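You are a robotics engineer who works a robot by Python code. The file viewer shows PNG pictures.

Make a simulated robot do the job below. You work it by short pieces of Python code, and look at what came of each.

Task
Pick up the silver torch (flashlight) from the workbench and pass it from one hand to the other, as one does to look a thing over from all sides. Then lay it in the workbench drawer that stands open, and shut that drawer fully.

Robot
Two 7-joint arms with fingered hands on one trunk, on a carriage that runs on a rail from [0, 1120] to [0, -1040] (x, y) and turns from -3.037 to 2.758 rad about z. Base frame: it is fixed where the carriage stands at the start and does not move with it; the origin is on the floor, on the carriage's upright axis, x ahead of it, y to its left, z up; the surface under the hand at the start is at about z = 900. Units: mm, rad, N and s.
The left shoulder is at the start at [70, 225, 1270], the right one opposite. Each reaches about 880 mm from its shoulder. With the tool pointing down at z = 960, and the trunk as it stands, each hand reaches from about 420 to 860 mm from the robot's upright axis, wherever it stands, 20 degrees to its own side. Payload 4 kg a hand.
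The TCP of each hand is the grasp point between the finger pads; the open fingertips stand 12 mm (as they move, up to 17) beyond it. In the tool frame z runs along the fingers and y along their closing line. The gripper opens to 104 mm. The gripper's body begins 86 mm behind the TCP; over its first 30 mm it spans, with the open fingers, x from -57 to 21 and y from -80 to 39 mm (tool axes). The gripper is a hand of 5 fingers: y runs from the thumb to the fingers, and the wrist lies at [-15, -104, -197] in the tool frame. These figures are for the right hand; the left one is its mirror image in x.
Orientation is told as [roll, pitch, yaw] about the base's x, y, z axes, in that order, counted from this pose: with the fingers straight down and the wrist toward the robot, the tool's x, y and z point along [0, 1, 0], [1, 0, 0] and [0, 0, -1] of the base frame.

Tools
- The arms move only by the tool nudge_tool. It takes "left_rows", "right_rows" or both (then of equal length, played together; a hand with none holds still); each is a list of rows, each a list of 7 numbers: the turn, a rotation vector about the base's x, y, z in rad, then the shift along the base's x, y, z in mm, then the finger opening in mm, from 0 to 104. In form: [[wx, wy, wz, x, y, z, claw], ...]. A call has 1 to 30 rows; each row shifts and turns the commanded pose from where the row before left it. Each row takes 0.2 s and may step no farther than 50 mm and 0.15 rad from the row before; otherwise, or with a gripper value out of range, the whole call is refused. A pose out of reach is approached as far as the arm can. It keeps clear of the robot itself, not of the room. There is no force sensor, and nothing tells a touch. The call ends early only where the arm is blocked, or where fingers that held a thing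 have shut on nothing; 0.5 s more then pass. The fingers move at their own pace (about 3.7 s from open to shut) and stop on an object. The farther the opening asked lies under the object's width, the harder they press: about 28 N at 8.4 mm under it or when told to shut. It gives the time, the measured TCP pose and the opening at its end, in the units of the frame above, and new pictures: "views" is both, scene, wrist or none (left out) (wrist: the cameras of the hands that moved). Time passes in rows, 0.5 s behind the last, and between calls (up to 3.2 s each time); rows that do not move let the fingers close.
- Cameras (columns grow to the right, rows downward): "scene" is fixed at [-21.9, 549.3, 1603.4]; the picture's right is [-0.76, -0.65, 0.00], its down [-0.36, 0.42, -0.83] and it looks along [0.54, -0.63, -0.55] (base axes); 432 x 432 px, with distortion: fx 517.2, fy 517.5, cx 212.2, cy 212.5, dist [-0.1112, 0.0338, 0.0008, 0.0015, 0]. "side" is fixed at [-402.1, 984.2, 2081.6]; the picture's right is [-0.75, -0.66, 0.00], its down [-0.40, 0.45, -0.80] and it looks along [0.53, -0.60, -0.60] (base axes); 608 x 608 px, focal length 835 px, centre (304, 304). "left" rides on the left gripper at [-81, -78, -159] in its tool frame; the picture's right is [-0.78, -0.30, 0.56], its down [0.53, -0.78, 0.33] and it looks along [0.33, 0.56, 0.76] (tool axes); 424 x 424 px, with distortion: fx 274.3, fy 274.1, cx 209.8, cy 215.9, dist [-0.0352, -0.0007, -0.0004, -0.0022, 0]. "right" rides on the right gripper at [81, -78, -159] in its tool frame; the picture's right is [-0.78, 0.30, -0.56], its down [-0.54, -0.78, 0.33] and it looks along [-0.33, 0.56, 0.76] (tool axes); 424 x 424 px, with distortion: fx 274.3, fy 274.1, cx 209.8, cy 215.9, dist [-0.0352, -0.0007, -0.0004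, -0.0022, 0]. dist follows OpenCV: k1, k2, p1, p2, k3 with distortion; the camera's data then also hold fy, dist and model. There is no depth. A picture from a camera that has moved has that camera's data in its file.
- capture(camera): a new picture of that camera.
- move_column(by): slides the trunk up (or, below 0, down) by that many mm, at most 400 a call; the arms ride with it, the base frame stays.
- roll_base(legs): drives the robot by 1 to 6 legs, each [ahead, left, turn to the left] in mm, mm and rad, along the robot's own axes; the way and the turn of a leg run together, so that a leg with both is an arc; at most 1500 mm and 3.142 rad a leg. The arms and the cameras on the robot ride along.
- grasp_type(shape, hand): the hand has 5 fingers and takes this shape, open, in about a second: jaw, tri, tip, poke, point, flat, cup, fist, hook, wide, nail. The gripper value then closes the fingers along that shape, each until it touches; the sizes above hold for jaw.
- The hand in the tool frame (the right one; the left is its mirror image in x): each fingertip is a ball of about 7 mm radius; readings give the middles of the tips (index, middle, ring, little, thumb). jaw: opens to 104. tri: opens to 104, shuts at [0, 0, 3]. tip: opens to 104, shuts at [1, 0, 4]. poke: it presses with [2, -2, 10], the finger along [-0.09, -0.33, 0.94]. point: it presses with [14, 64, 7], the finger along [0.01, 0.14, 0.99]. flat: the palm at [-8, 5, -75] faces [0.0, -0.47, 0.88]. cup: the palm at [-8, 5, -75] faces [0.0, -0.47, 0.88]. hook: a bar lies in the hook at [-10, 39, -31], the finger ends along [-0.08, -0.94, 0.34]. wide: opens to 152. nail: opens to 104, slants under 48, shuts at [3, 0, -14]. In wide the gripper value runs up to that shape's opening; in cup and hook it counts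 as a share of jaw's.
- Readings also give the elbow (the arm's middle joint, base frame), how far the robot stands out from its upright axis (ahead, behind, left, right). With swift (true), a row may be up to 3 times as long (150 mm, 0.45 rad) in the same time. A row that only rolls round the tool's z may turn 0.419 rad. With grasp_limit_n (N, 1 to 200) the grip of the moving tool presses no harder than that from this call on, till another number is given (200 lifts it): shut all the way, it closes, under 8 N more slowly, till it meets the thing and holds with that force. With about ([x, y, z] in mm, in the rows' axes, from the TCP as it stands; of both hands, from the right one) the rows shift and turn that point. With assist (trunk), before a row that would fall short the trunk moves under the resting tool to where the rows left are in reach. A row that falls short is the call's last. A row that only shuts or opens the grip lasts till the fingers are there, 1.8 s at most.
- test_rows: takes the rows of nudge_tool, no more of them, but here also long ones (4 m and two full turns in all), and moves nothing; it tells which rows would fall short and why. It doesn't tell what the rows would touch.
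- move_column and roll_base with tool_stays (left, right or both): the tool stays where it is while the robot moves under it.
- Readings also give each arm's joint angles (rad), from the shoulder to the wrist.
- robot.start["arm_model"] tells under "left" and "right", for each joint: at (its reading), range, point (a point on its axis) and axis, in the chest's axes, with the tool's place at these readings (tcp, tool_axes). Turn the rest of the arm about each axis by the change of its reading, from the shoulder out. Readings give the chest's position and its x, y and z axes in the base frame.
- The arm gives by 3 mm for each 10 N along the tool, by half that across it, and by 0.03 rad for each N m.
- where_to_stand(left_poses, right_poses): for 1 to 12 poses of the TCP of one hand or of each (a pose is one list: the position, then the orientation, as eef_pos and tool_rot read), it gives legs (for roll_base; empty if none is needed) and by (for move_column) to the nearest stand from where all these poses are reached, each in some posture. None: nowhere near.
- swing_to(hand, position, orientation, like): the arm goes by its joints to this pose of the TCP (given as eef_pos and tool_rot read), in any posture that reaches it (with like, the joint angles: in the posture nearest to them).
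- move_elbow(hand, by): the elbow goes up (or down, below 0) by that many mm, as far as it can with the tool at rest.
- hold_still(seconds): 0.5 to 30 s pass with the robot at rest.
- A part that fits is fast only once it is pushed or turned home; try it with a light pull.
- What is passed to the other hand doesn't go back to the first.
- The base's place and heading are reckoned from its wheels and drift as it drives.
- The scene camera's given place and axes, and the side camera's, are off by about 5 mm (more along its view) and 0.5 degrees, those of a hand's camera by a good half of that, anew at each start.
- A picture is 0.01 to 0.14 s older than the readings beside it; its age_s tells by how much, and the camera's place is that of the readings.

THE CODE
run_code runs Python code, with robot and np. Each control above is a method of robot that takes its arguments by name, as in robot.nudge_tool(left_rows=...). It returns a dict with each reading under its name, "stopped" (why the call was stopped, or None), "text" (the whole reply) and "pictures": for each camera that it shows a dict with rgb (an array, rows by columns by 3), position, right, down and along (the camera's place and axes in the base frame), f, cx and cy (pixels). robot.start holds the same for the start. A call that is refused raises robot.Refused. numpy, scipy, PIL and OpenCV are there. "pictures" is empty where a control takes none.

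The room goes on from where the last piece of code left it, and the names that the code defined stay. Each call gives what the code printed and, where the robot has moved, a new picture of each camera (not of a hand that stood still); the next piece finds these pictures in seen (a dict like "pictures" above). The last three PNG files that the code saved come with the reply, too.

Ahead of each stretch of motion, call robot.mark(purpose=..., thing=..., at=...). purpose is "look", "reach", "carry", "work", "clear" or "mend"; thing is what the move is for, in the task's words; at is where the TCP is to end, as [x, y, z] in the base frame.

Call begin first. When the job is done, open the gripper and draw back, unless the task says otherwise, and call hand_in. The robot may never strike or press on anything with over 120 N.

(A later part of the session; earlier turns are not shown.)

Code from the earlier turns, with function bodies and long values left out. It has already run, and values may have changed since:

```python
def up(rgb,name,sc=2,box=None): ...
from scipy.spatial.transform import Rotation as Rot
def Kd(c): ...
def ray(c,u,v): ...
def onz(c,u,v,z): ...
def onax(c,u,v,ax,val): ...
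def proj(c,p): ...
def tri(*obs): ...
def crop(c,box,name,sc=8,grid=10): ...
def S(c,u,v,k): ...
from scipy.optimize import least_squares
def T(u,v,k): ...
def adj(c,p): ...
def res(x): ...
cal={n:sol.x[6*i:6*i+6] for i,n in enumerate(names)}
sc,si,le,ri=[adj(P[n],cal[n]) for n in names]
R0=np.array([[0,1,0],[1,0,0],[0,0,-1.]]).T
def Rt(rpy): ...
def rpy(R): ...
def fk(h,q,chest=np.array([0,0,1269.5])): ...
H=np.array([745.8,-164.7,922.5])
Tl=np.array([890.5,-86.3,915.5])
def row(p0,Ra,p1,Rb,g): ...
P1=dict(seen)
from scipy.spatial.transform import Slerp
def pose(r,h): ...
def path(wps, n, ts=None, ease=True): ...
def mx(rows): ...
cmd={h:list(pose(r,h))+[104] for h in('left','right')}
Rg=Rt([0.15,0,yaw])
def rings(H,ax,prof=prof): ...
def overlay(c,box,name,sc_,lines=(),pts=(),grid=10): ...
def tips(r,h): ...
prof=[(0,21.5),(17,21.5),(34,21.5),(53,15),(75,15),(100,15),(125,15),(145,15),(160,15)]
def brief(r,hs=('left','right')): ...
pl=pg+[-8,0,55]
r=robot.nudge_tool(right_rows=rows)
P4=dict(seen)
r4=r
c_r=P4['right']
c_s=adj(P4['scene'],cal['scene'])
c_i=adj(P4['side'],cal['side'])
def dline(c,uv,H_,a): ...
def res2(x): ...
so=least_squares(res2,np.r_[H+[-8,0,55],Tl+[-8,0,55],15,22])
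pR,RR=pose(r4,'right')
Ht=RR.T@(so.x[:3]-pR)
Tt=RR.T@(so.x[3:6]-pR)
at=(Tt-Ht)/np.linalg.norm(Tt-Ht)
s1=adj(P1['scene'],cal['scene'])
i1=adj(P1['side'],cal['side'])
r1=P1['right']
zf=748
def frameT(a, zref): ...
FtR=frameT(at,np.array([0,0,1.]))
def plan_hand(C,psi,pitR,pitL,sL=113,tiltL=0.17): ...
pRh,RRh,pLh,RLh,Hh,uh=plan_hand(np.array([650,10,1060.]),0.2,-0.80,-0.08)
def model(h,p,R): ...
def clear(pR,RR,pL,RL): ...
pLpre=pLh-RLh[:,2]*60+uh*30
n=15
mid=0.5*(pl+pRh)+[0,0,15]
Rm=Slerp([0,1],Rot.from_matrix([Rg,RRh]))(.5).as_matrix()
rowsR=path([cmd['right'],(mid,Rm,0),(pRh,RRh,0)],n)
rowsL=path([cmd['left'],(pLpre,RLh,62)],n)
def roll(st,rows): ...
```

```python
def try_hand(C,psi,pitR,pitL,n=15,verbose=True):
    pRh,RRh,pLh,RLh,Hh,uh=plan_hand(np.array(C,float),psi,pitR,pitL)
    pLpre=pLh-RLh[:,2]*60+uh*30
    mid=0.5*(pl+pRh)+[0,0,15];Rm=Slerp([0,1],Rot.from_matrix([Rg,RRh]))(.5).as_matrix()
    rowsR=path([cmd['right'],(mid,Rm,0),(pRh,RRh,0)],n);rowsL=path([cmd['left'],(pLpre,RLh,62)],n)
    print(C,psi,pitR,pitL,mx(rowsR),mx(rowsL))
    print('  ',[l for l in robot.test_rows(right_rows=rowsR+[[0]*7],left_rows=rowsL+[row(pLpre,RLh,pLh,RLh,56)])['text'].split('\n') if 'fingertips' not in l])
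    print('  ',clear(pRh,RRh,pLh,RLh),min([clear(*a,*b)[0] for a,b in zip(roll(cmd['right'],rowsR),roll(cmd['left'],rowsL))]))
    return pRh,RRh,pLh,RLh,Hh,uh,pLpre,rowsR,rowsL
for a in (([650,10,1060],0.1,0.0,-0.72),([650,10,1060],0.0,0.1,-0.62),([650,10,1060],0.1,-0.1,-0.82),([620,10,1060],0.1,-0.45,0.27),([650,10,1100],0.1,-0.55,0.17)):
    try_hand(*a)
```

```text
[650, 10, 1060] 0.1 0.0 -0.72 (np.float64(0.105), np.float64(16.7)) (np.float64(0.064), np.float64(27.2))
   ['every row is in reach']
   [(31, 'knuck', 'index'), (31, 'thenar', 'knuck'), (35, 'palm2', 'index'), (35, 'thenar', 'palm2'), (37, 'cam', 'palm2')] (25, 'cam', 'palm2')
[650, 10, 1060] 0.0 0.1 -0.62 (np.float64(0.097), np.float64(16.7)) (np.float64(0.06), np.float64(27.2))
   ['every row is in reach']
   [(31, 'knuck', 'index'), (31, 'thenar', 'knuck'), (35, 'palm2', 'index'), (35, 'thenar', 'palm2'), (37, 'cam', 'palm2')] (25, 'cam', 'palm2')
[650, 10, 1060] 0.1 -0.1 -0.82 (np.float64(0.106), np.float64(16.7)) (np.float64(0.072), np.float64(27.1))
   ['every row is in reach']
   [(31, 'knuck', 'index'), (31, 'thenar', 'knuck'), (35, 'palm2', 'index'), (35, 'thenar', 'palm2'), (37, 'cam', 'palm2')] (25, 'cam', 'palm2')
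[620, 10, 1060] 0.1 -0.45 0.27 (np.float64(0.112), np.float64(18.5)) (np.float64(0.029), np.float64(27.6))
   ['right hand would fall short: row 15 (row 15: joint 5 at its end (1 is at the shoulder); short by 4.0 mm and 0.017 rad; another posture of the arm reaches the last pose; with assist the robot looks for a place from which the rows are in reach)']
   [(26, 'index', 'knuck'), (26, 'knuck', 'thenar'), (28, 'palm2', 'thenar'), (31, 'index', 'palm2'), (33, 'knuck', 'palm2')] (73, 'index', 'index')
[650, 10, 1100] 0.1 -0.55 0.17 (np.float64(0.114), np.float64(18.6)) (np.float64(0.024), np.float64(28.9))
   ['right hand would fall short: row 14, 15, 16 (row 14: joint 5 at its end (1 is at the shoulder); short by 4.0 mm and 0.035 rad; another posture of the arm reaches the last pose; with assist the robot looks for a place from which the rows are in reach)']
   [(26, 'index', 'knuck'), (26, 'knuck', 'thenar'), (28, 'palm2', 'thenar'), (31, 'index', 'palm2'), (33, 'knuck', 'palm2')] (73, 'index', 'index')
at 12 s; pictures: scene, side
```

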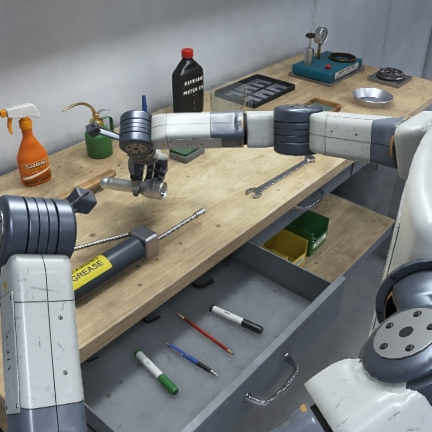

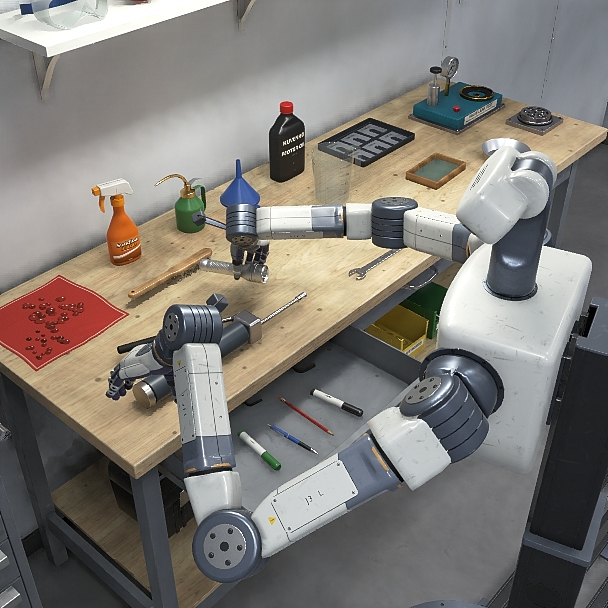

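```python
pRh,RRh,pLh,RLh,Hh,uh=plan_hand(np.array([650,10,1060.]),0.1,0.05,-0.75)
pLpre=pLh+uh*75-RLh[:,2]*12
mid=0.5*(pl+pRh)+[0,0,15];Rm=Slerp([0,1],Rot.from_matrix([Rg,RRh]))(.5).as_matrix()
rowsR=path([cmd['right'],(mid,Rm,0),(pRh,RRh,0)],14);rowsL=path([cmd['left'],(pLpre,RLh,62)],14)
print(mx(rowsR),mx(rowsL),clear(pRh,RRh,pLh,RLh),[clear(*a,*b)[0] for a,b in zip(roll(cmd['right'],rowsR),roll(cmd['left'],rowsL))][-5:])
Rp=Rt([-0.17,0,-0.85]);Rpush=Rt([0,-1.05,-0.4])
seq=[(pLpre,RLh),(pLh,RLh),([455,205,920],Rp),([455,205,768],Rp),([440,205,900],Rp),([280,170,900],Rt([0,-.7,-.5])),([285,140,780],Rpush),([570,140,780],Rpush)]
ex=[row(*seq[i],*seq[i+1],50) for i in range(len(seq)-1)]
exR=[[0]*7,[0,0,0,-30,-200,80,60]]+[[0]*6+[60]]*(len(ex)-2)
print(robot.test_rows(right_rows=rowsR+exR,left_rows=rowsL+ex)['text'])
```

```text
(np.float64(0.112), np.float64(17.9)) (np.float64(0.071), np.float64(27.2)) [(31, 'thenar', 'knuck'), (33, 'knuck', 'index'), (35, 'palm2', 'index'), (37, 'thenar', 'palm2'), (39, 'cam', 'palm2')] [(132, 'cam', 'knuck'), (111, 'cam', 'knuck'), (96, 'cam', 'palm2'), (85, 'cam', 'palm2'), (78, 'cam', 'palm2')]
every row is in reach
left fingertips at the last pose, as now bent (base frame): [[598.0, 122.0, 828.0], [606.0, 137.0, 828.0], [610.0, 154.0, 831.0], [599.0, 175.0, 838.0], [546.0, 151.0, 727.0]]
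right fingertips at the last pose, as now bent (base frame): [[640.0, -206.0, 1136.0], [641.0, -223.0, 1133.0], [650.0, -238.0, 1133.0], [652.0, -255.0, 1143.0], [604.0, -219.0, 1137.0]]
at 12 s; pictures: scene, side
```

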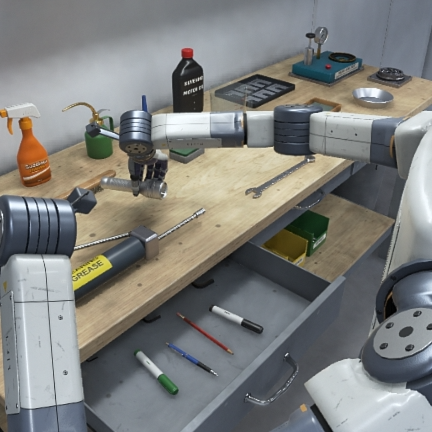

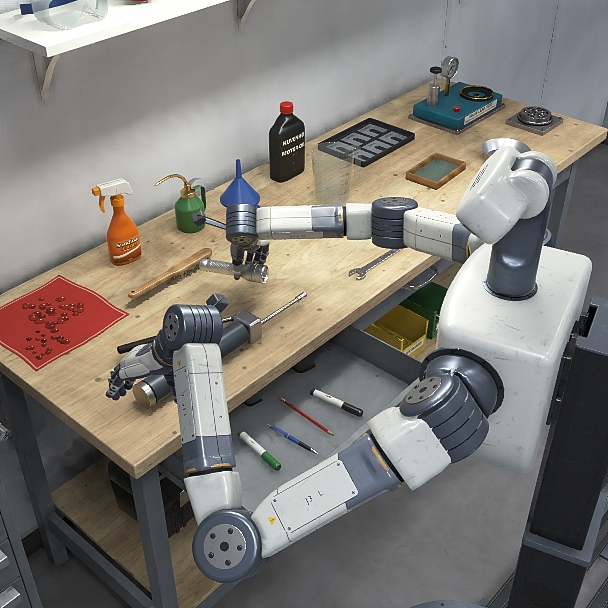

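```python
robot.mark(purpose='carry',thing='silver torch',at=[float(v) for v in pRh])
r=robot.nudge_tool(right_rows=rowsR,left_rows=rowsL);cmd['right']=[pRh,RRh,0];cmd['left']=[pLpre,RLh,62];brief(r);print(pRh,pLpre)
```

```text
t 15.1 stopped None
left [633.4, 110.5, 1068.0] [-0.171, -0.747, 0.102] 63.2 
   [[-5.7, 38.1, 4.7], [11.0, 37.3, 3.8], [26.9, 39.1, 0.4], [41.8, 35.1, -10.7], [0.1, -38.5, 2.8]] 
   [0.691, 0.201, -0.92, 1.782, -0.283, -0.969, 1.018] [211.1, 345.9, 1017.7]
right [657.9, -16.1, 1059.3] [0.176, 0.037, 0.191] 16.4 
   [[7.2, 14.1, 3.5], [-10.5, 11.4, 4.1], [-26.5, 18.1, -0.4], [-42.3, 16.9, -12.2], [0.6, -22.4, 2.7]] 
   [1.307, 0.822, -1.257, 1.733, -2.149, 1.239, -2.087] [419.1, -361.2, 1213.1]
[ 658.806  -14.912 1058.485] [ 631.792  110.716 1068.654]
at 15 s; pictures: scene, right, left, side
```

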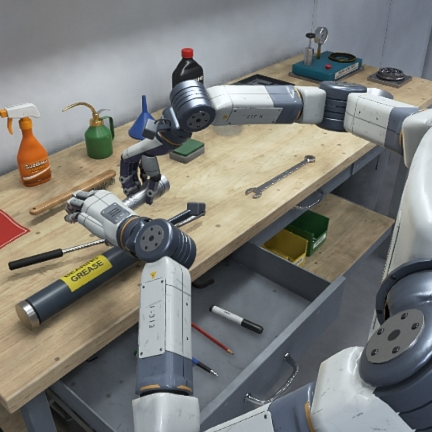

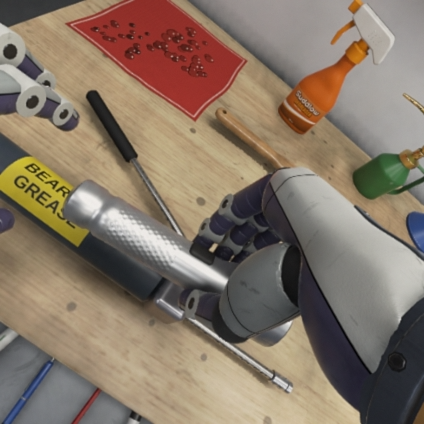

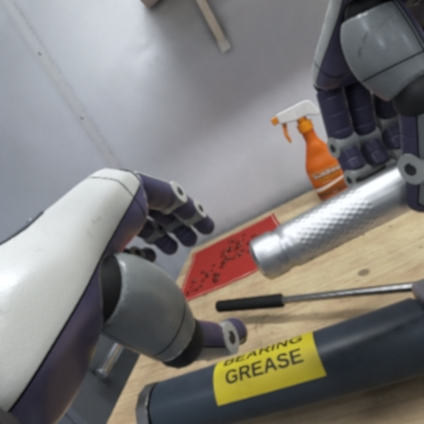

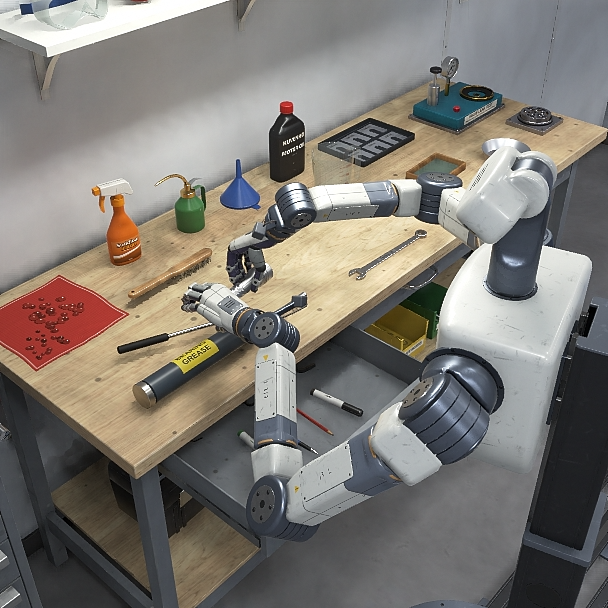

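```python
P5=dict(seen);r5=r
pR,RR=pose(r,'right');Hn=pR+RR@Ht;an=RR@at
tp=np.r_[tips(r,'right'),tips(r,'left')]
overlay(P5['left'],(170,130,424,360),'a.png',4,rings(Hn,an,prof),tp)
overlay(P5['right'],(0,70,300,360),'b.png',3.5,rings(Hn,an,prof),tp)
```

```text
at 15 s; pictures: a.png, b.png
```

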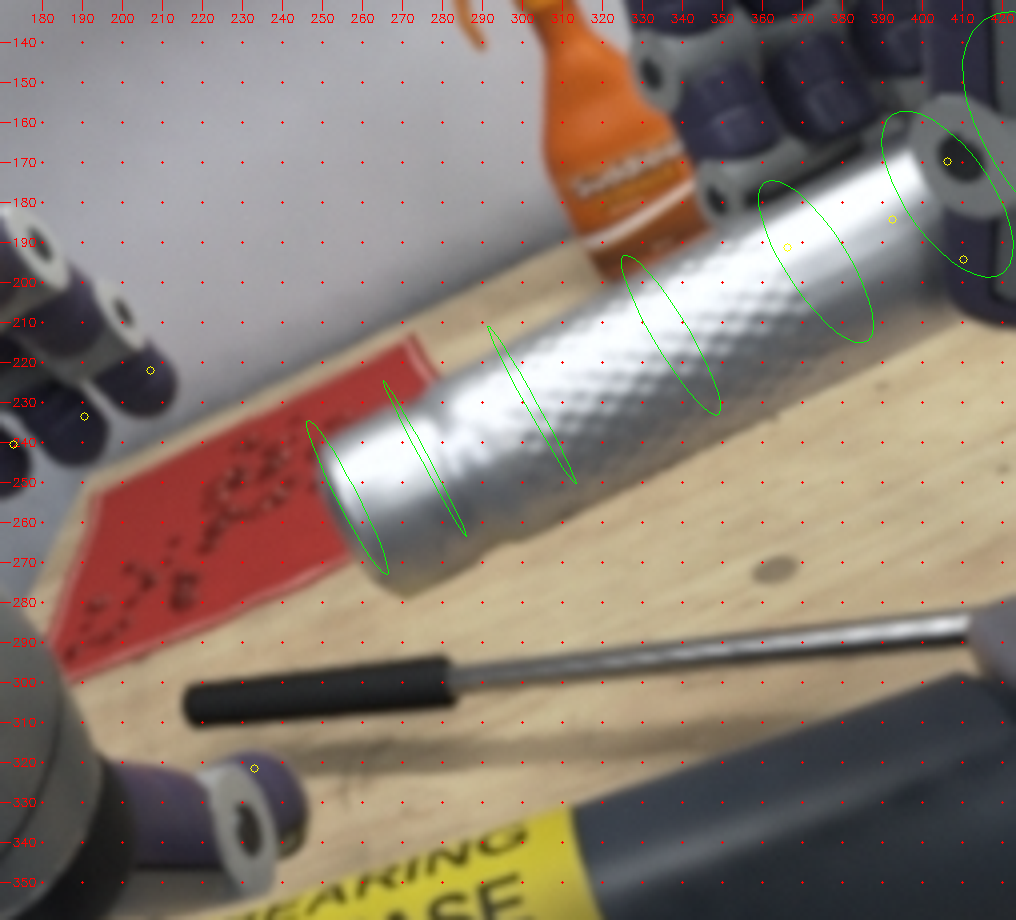

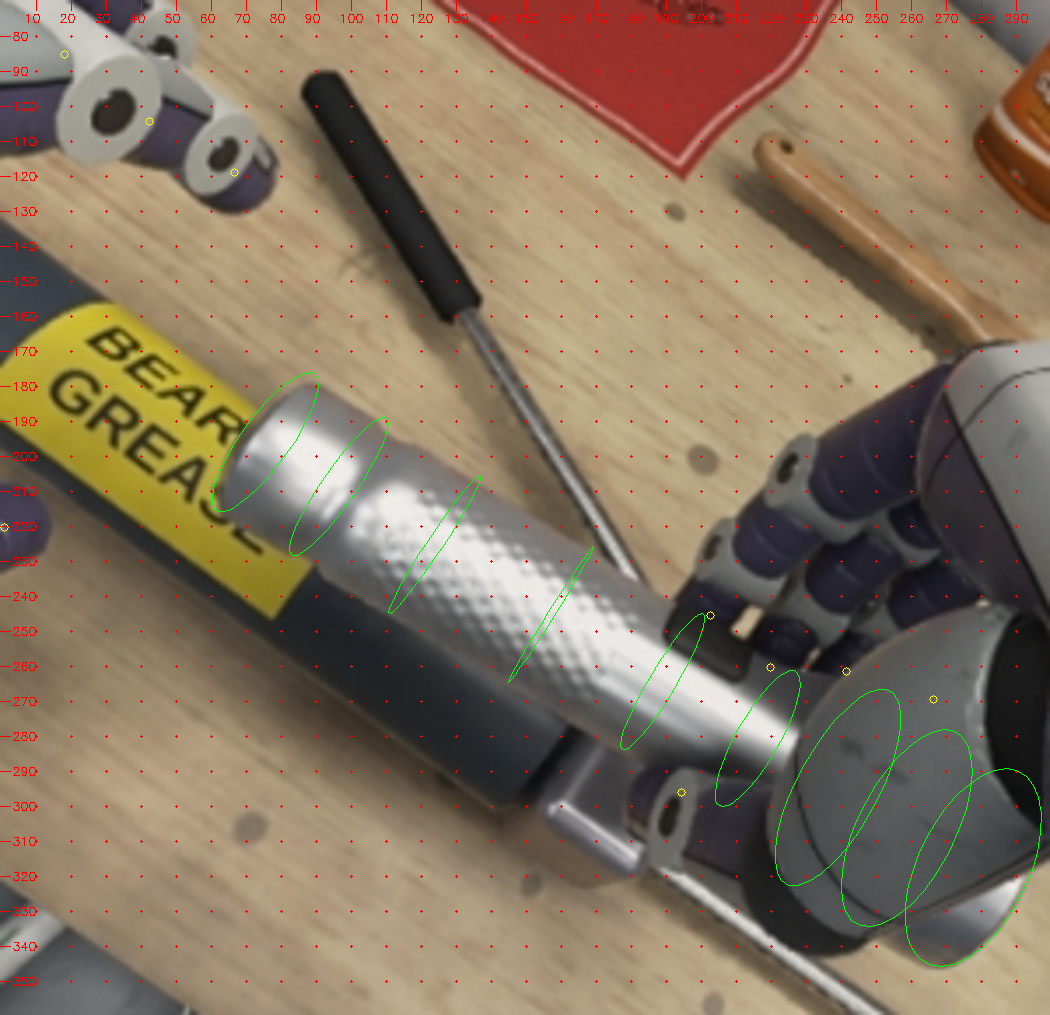

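```python
offL=np.array([1.5,-2.5]);offR=np.array([0,-1.2])
eL=[(284,222.5),(320,201.5),(345,188),(300,264),(340,244),(390,215)]
eR=[(130,204.5),(160,223.5),(185,239),(100,239),(130,257),(160,275)]
def res3(x):
    H_=Hn+an*70+[x[0],0,x[1]];T_=Hn+an*150+[x[2],0,x[3]];a=(T_-H_)/np.linalg.norm(T_-H_)
    return [dline(P5['left'],np.array(uv)+offL,H_,a)-x[4] for uv in eL]+[dline(P5['right'],np.array(uv)+offR,H_,a)-x[4] for uv in eR]+list(x[:4]/4)
so=least_squares(res3,[0,0,0,0,15]);x=so.x;print(x,so.fun)
A_=Hn+an*70+[x[0],0,x[1]];B_=Hn+an*150+[x[2],0,x[3]];a2=(B_-A_)/np.linalg.norm(B_-A_);print(a2,uh)
tgt=A_+a2*43;pL,RL=pose(r,'left');print(tgt,pLh,pL-pLpre)
pLg=tgt-0.6*(pL-pLpre)+RLh[:,2]*0.5;print(pLg-pLh)
```

```text
[-0.479 -0.639  1.377 -4.819 14.725] [ 0.05   0.337 -0.126  0.29   0.871 -0.43   0.162 -0.188 -0.309 -0.297 -0.237 -0.123 -0.12  -0.16   0.344 -1.205]
[-0.078  0.995 -0.056] [-0.1    0.995  0.   ]
[ 647.047   33.698 1057.74 ] [ 647.504   34.875 1060.   ] [ 1.608 -0.216 -0.654]
[-1.079 -1.098 -2.229]
at 15 s; pictures: none, as the robot has not moved
```

```python
RLg=Rot.from_rotvec([-0.03,0,-0.02]).as_matrix()@RLh
robot.mark(purpose='reach',thing='silver torch',at=[float(v) for v in pLg])
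rows=path([cmd['left'],(pLg,RLg,52)],6)
r=robot.nudge_tool(left_rows=rows+[[0]*7]*2);cmd['left']=[pLg,RLg,0];brief(r)
cr=robot.capture(camera='right')['pictures']['right'];up(cr['rgb'],'a.png',2.2)
```

```text
t 18.9 stopped None
left [648.5, 34.3, 1057.9] [-0.206, -0.747, 0.103] 22.6 
   [[-4.2, 19.1, 4.0], [10.7, 17.6, 2.7], [27.0, 18.3, 0.6], [42.8, 16.8, -11.8], [-1.2, -17.9, 3.5]] 
   [0.707, 0.023, -0.99, 1.623, -0.398, -0.956, 1.094] [231.4, 290.2, 1018.7]
right [656.7, -14.9, 1060.1] [0.174, 0.037, 0.193] 15.9 
   [[2.9, 13.8, 3.7], [-10.0, 12.1, 3.8], [-26.5, 18.1, -0.4], [-43.2, 18.0, -12.4], [-1.2, -22.8, 3.4]] 
   [1.307, 0.82, -1.257, 1.731, -2.149, 1.239, -2.091] [417.9, -363.0, 1212.6]
at 19 s; pictures: scene, left, side, a.png
```

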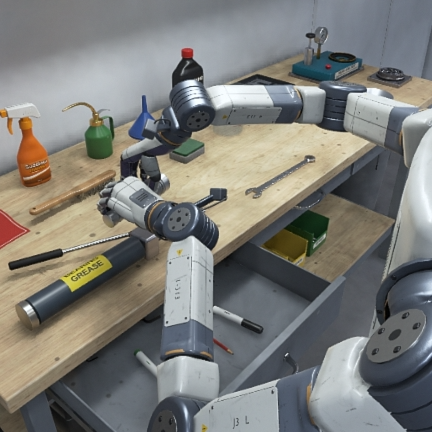

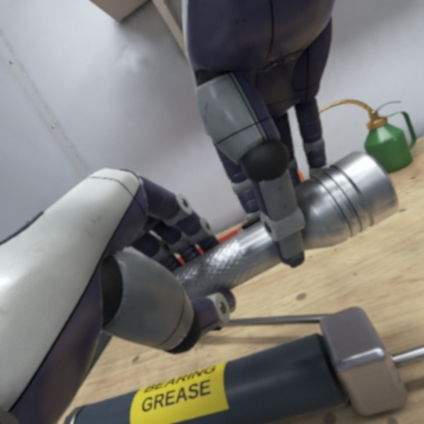

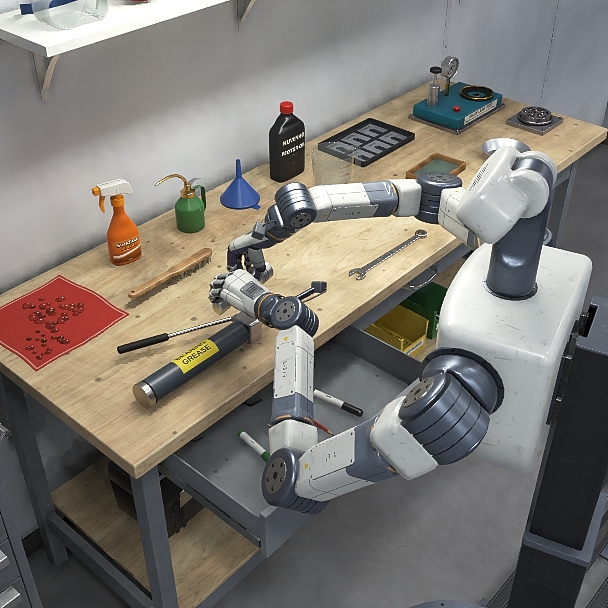

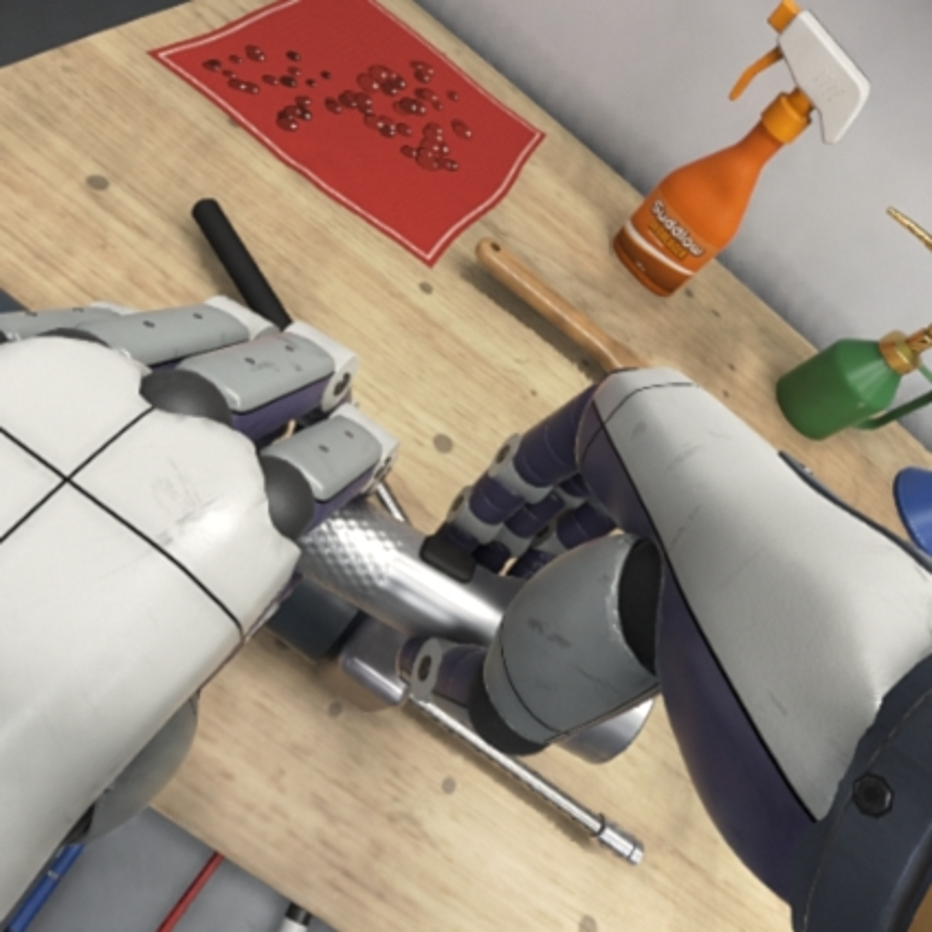

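```python
P6=dict(seen);P6['right']=cr;r6=r
H2=A_-a2*70
tp=np.r_[tips(r,'right'),tips(r,'left')]
overlay(P6['left'],(140,130,410,340),'a.png',4,rings(H2,a2,prof),tp)
pL,RL=pose(r,'left')
for t_ in tips(r,'left'):
    d=t_-H2;print(d@a2,RL.T@(d-(d@a2)*a2))
pRo=pRh+np.array([0,-25,60.]);pRo2=np.array([600,-260,1160.]);RRo=Rt([0.05,0,0.15])
rows=path([(pRh,RRh,66),(pRo,RRh,80),(pRo2,RRo,104)],12,ts=[0,.3,1]);print(mx(rows),[clear(*a,pLg,RLg)[0] for a in roll(cmd['right'],rows)])
```

```text
108.34787409194378 [ 1.026 20.221  4.11 ]
123.30406391689056 [ 1.136 19.023  5.014]
139.71807562746577 [ 1.204 20.055  5.331]
157.19937919255264 [-0.283 18.908 -4.493]
112.13595580863776 [  0.28  -16.702   4.168]
(np.float64(0.021), np.float64(36.3)) [(36, 'thenar', 'knuck'), (43, 'thumb', 'knuck'), (52, 'thumb', 'knuck'), (66, 'index', 'index'), (81, 'index', 'index'), (100, 'index', 'index'), (125, 'index', 'index'), (138, 'thumb', 'cam'), (157, 'thumb', 'cam'), (177, 'cam', 'cam'), (191, 'cam', 'cam'), (204, 'cam', 'cam')]
at 19 s; pictures: a.png
```

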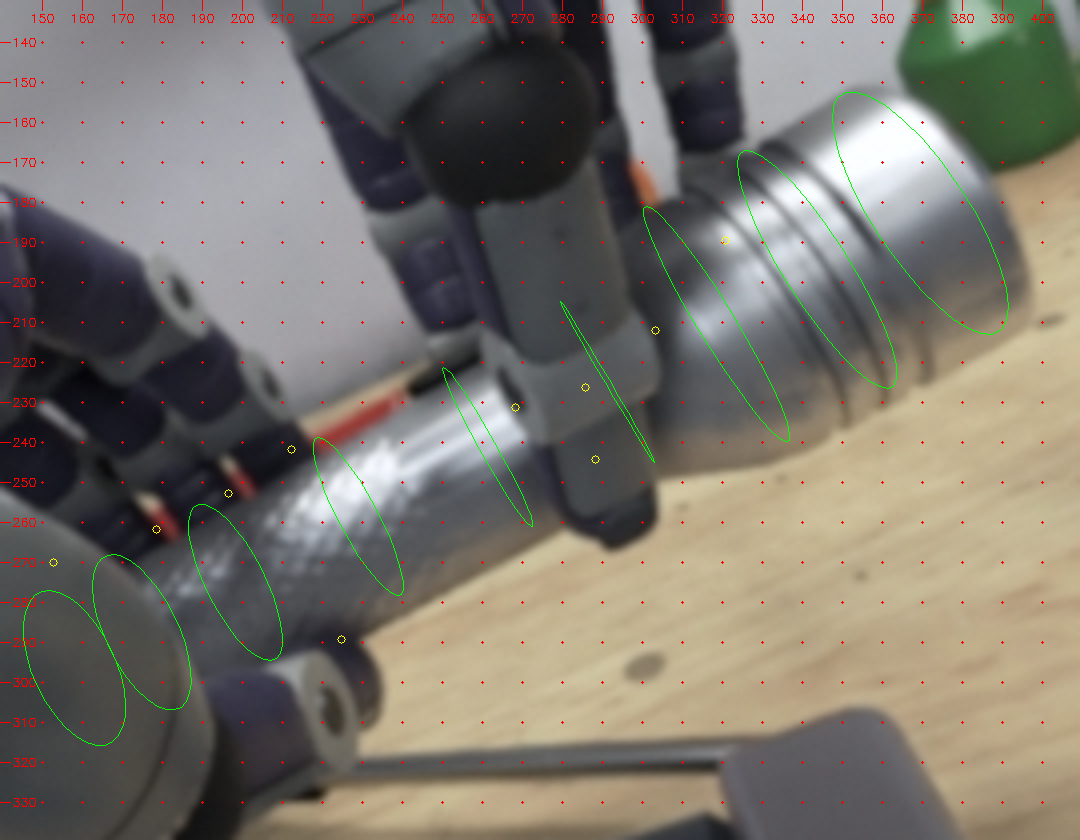

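```python
robot.mark(purpose='clear',thing='silver torch',at=[float(v) for v in pRo2])
rows=path([(pRh,RRh,62),(pRo,RRh,80),(pRo2,RRo,104)],12,ts=[0,.35,1])
r=robot.nudge_tool(right_rows=[[0]*6+[62]]+rows);cmd['right']=[pRo2,RRo,104];brief(r)
cl=robot.capture(camera='left')['pictures']['left']
overlay(cl,(140,130,424,380),'a.png',4,rings(H2,a2,prof),tips(r,'left'))
```

```text
t 22.9 stopped None
left [648.4, 33.5, 1055.0] [-0.207, -0.748, 0.109] 21.9 
   [[-4.2, 19.1, 4.0], [12.2, 17.9, 2.5], [27.7, 16.4, 0.0], [42.9, 16.8, -12.2], [0.0, -17.8, 3.0]] 
   [0.707, 0.021, -0.99, 1.62, -0.403, -0.958, 1.098] [232.1, 285.4, 1017.7]
right [598.6, -260.8, 1161.0] [0.053, 0.001, 0.154] 99.0 
   [[5.9, 59.4, 1.8], [-11.1, 59.4, 3.9], [-29.0, 60.2, 0.5], [-42.4, 57.7, -19.6], [-0.4, -59.3, 2.3]] 
   [1.379, 1.464, -1.089, 1.981, -1.817, 1.297, -2.482] [268.3, -508.8, 1266.4]
at 23 s; pictures: scene, right, side, a.png
```

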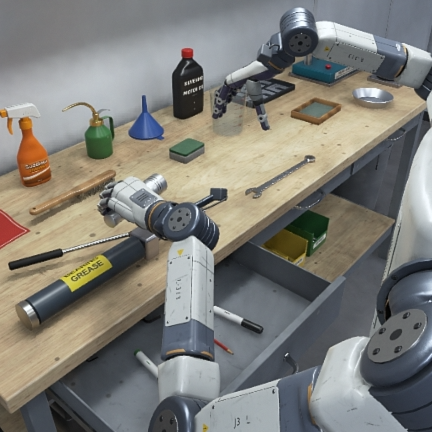

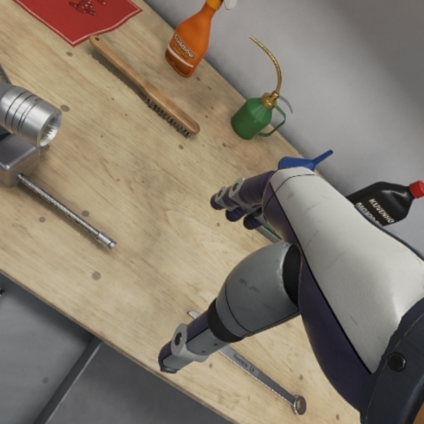

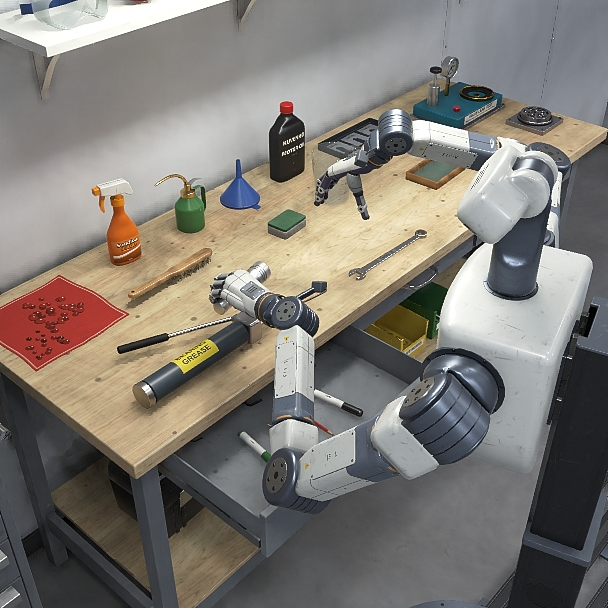

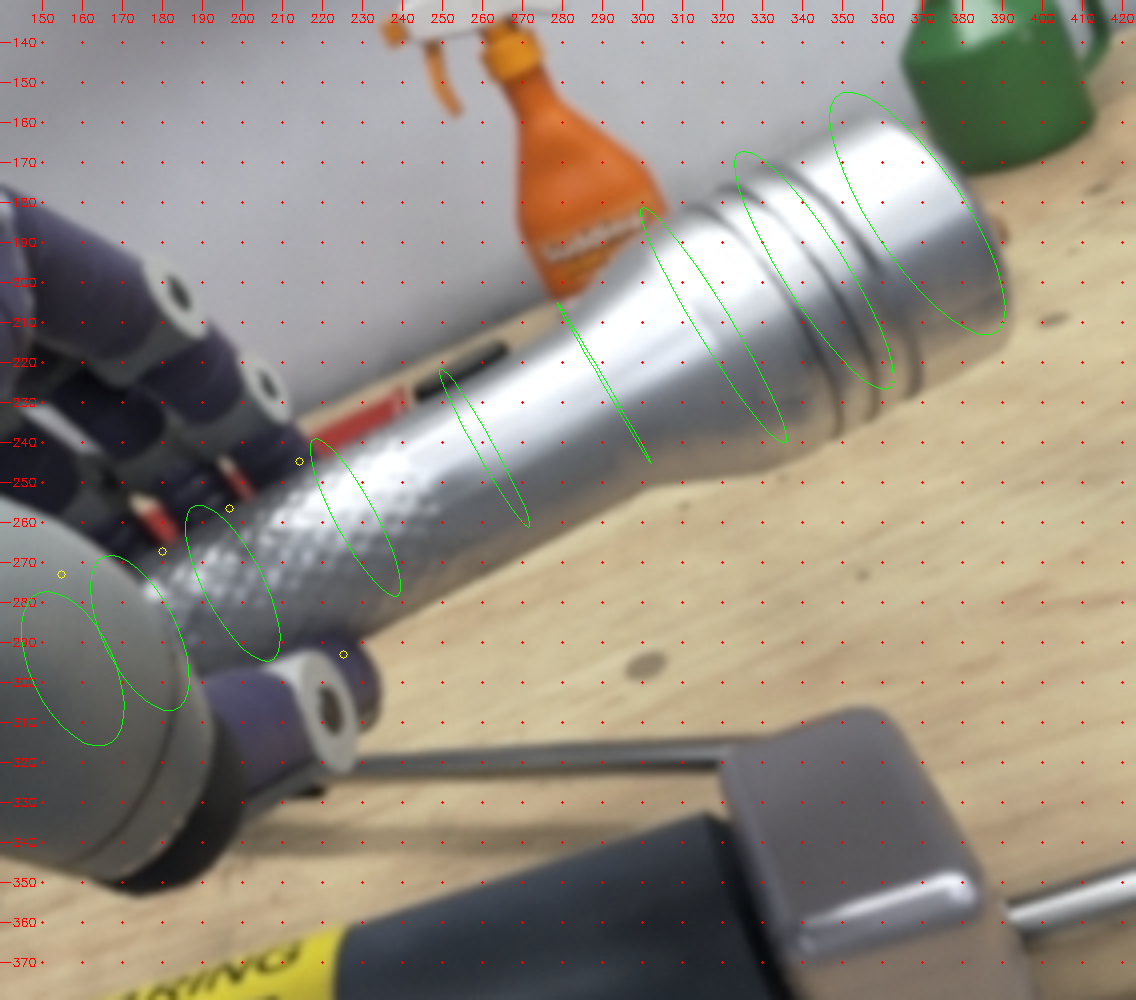

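```python
P7=dict(seen);P7['left']=cl;r7=r
crop(P7['right'],(0,70,100,170),'a.png',8)
pL,RL=pose(r,'left');pL=0.5*(pL+pose(r6,'left')[0])
Hc,e=tri((cl,*(np.array([373,190])+offL)),(P7['right'],49.5,130.5));print(Hc,e,H2)
G=H2+a2*113
a3=(G-Hc)/np.linalg.norm(G-Hc);print(a3,np.linalg.norm(G-Hc))
HtL=RL.T@(Hc-pL);atL=RL.T@a3;print(HtL,atL,RL.T@(G-pL))
```

```text
[ 664.438  -82.919 1057.01 ] [1.3, 1.3] [ 655.874  -78.776 1064.107]
[-0.148  0.989  0.006] 117.90880934251975
[-114.987    2.716   25.943] [ 0.971 -0.024 -0.236] [-0.439 -0.161 -1.859]
at 23 s; pictures: a.png
```

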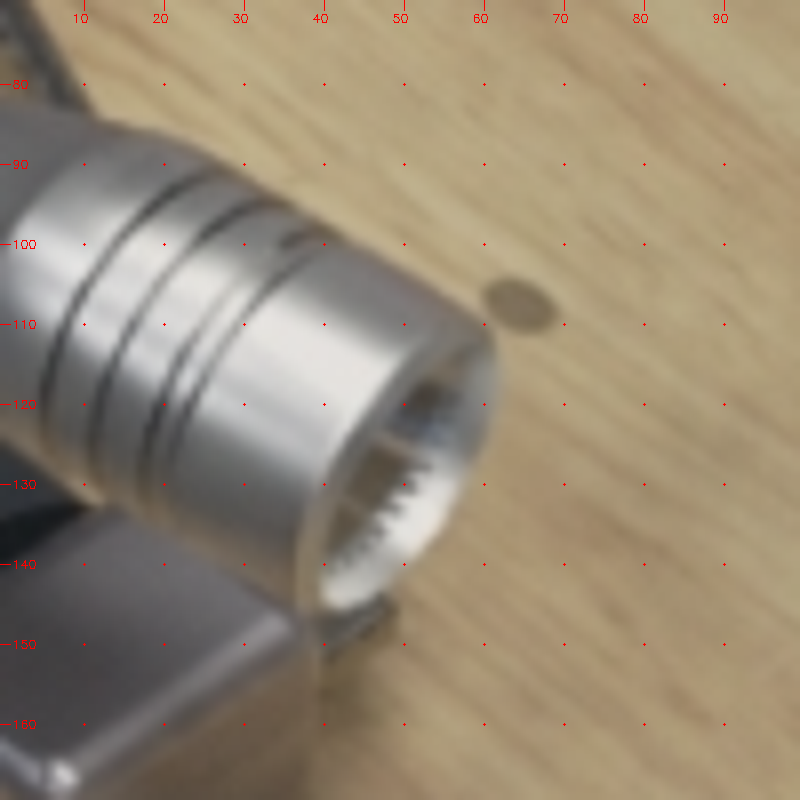

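```python
Rp=Rt([-0.26,0,-0.75]);pp=np.array([455,208,765.]);ph=np.array([452,208,870.])
print(Rp@HtL,Rp@atL)
Rm=Slerp([0,1],Rot.from_matrix([RLg,Rp]))(.8).as_matrix()
rows=path([cmd['left'],([485,180,1000],Rm,0),(ph,Rp,0)],18,ts=[0,.62,1]);print(mx(rows))
t=robot.test_rows(left_rows=rows+[row(ph,Rp,pp,Rp,0)]);print(t['text'])
robot.mark(purpose='carry',thing='silver torch',at=[float(v) for v in pp])
if 'every row is in reach' in t['text']:
    r=robot.nudge_tool(left_rows=rows);cmd['left']=[ph,Rp,0];brief(r,['left'])
```

```text
[-78.305 -88.038   4.49 ] [ 0.663  0.748 -0.022]
(np.float64(0.102), np.float64(24.9))
every row is in reach
left fingertips at the last pose, as now bent (base frame): [[466.0, 191.0, 762.0], [477.0, 204.0, 758.0], [487.0, 217.0, 757.0], [499.0, 230.0, 765.0], [443.0, 220.0, 761.0]]
t 27.6 stopped None
left [454.0, 208.3, 869.1] [-0.255, 0.0, -0.747] 21.7 
   [[-4.2, 19.1, 4.0], [10.4, 18.6, 2.9], [27.7, 16.4, 0.0], [43.2, 16.0, -13.4], [-0.2, -18.8, 2.2]] 
   [0.813, 0.709, -1.164, 1.667, 1.391, -0.904, -0.216] [148.2, 489.9, 1088.9]
at 28 s; pictures: scene, left, side
```

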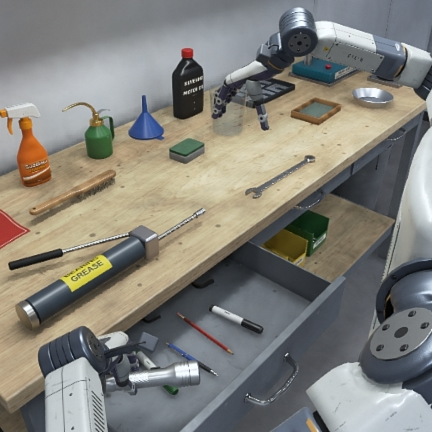

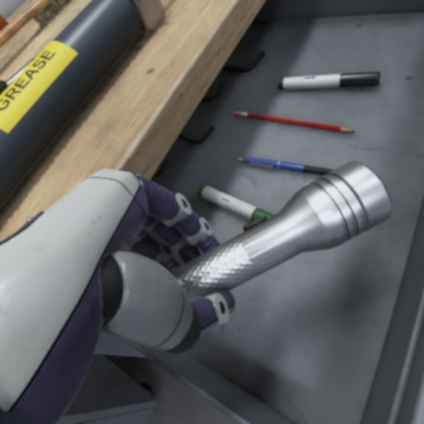

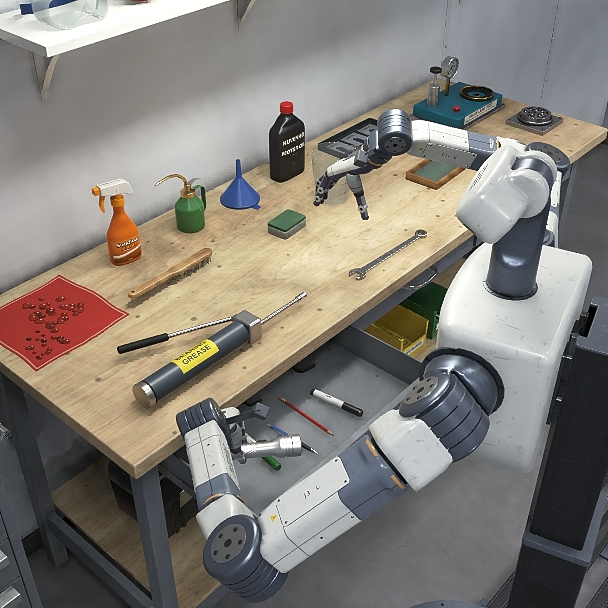

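```python
P8=dict(seen);r8=r;c8=P8['left'];s8=adj(P8['scene'],cal['scene']);i8=adj(P8['side'],cal['side'])
pL,RL=pose(r,'left')
def seg(a,b): return np.linspace(np.array(a,float),np.array(b,float),20)
box=[seg([335,276,748],[335,-285,748]),seg([335,276,748],[600,276,748]),seg([335,250,845],[335,-285,845]),seg([335,276,832],[600,276,832]),seg([553,250,901],[553,-200,901])]
overlay(c8,(0,0,424,424),'a.png',2.6,rings(pp+Rp@HtL,Rp@atL,prof)+box,grid=40)
crop(c8,(220,55,424,185),'b.png',5)
overlay(s8,(90,300,280,420),'c.png',5.5,rings(pL+RL@HtL,RL@atL,prof))
```

```text
at 28 s; pictures: a.png, b.png, c.png
```

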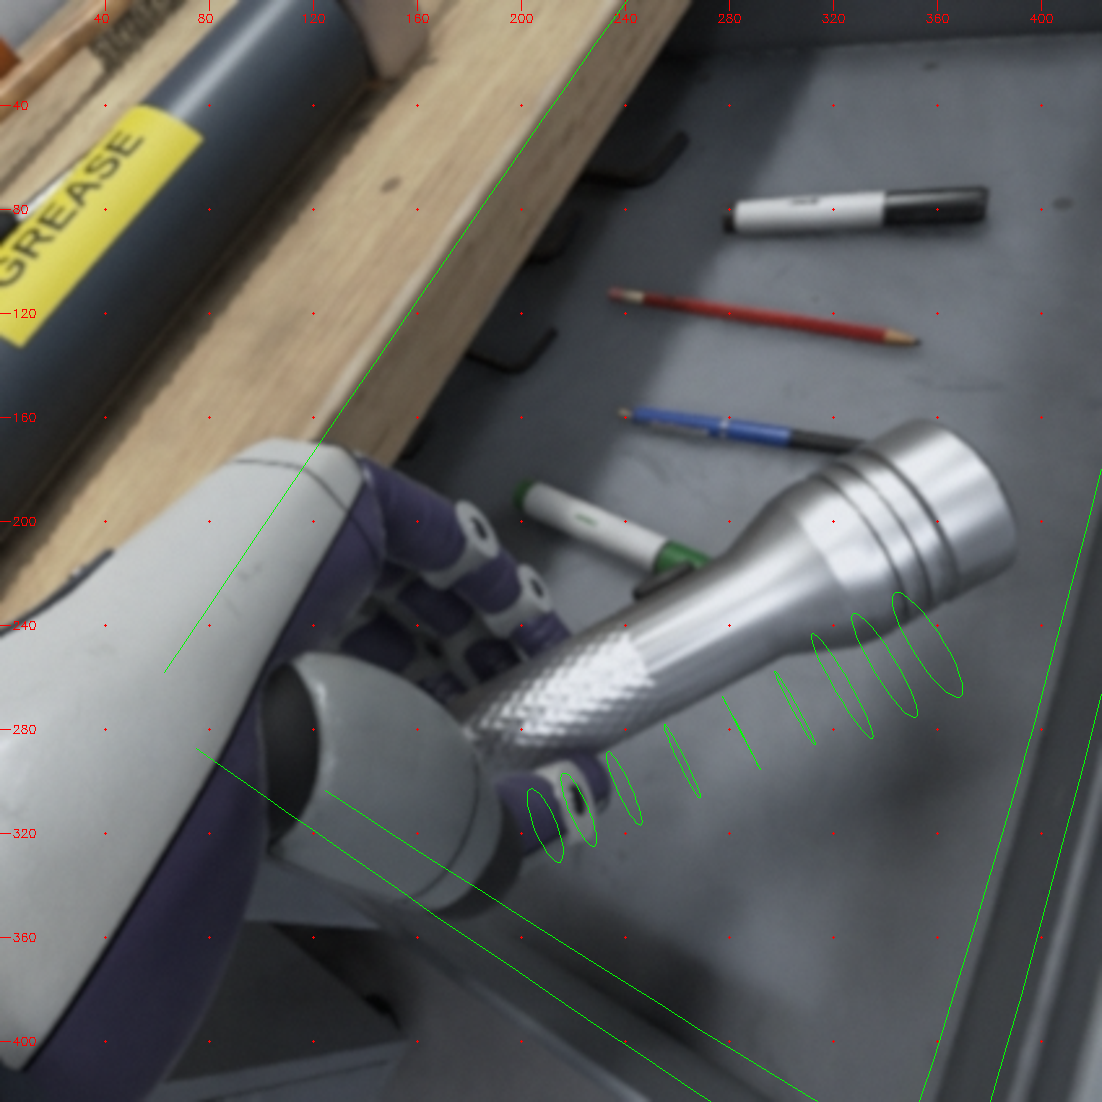

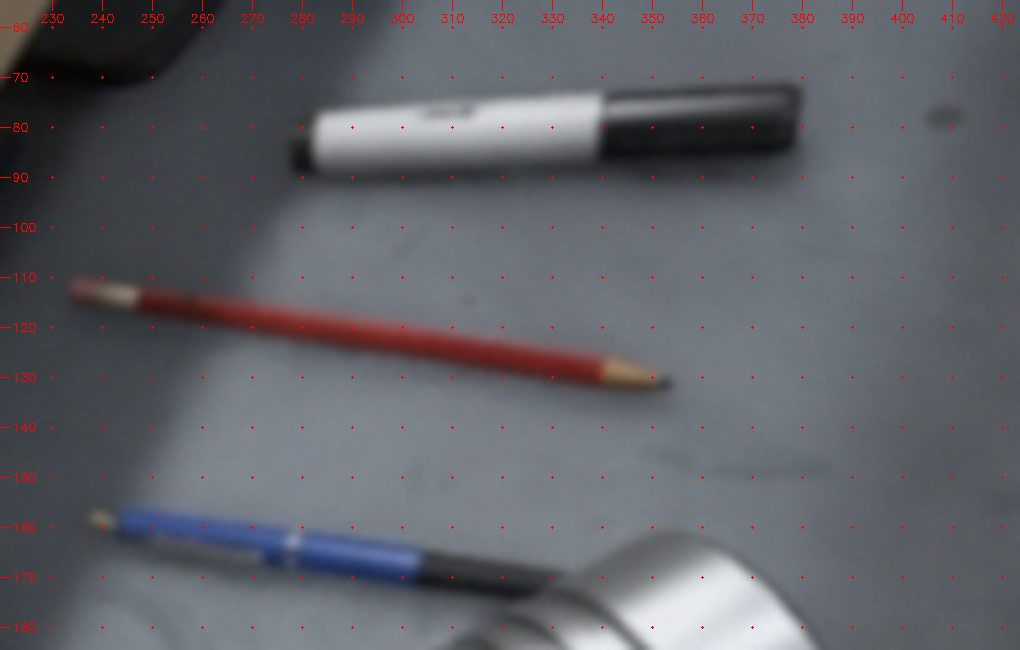

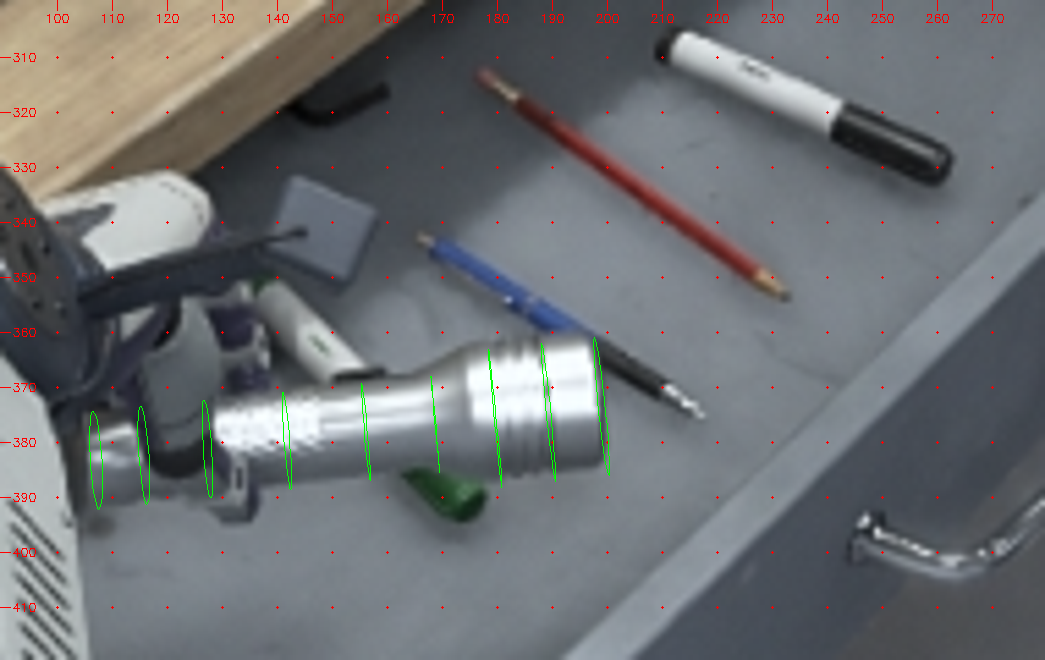

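```python
def L8(u,v): return (c8,u+offL[0],v+offL[1])
print('pencil tip',tri(L8(354,131.3),(s8,233.3,353.8),(i1,333,434.5)))
print('eraser',tri(L8(234,112),(s8,176.5,312.7),(r1,49,296.5)))
print('pen end',tri(L8(237.5,158),(s8,165.5,342.7),(r1,6,274)))
print('marker',tri(L8(278.5,85),(s8,209.5,307.5),(r1,65,329)))
print('spot',tri(L8(357.5,25),(s8,274,290.3),(ri,*T(157,861,2.5))))
print('green',tri(L8(199,189.5),(s1,135,351)))
```

```text
pencil tip (array([416.918, -30.768, 761.236]), [1.5, 0.3, 1.9])
eraser (array([576.719, -35.822, 772.697]), [6.8, 6.9, 13.6])
pen end (array([549.151,  36.259, 756.867]), [1.7, 1.7, 0.2])
marker (array([ 545.111, -105.703,  760.396]), [1.6, 2.6, 1.1])
spot (array([ 471.923, -258.433,  753.735]), [2.6, 2.2, 1.8])
green (array([594.163,  87.415, 737.667]), [0.2, 0.2])
at 28 s; pictures: none, as the robot has not moved
```

```python
pp=np.array([452,208,765.5])
rows=path([cmd['left'],(pp+[0,0,10],Rp,0)],6)+[[0,0,0,0,0,-6,0],[0,0,0,0,0,-4,0]]
r=robot.nudge_tool(left_rows=rows,views='wrist');cmd['left']=[pp,Rp,0];brief(r,['left'])
pL,RL=pose(r,'left')
overlay(r['pictures']['left'],(140,130,424,380),'a.png',4,rings(pL+RL@HtL,RL@atL,prof),tips(r,'left'))
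p_,R_=pose(r8,'left')
overlay(c8,(140,130,424,380),'b.png',4,rings(p_+R_@HtL,R_@atL,prof),tips(r8,'left'))
```

```text
t 32.6 stopped None
left [453.0, 208.1, 765.2] [-0.262, -0.003, -0.747] 20.2 
   [[-6.2, 19.3, 3.8], [10.0, 17.3, 3.3], [27.7, 16.4, 0.0], [43.2, 16.0, -13.4], [0.1, -19.2, 2.8]] 
   [0.682, 0.597, -1.178, 1.405, 1.424, -0.775, -0.461] [144.6, 456.9, 1050.6]
at 33 s; pictures: scene, left, side, a.png, b.png
```

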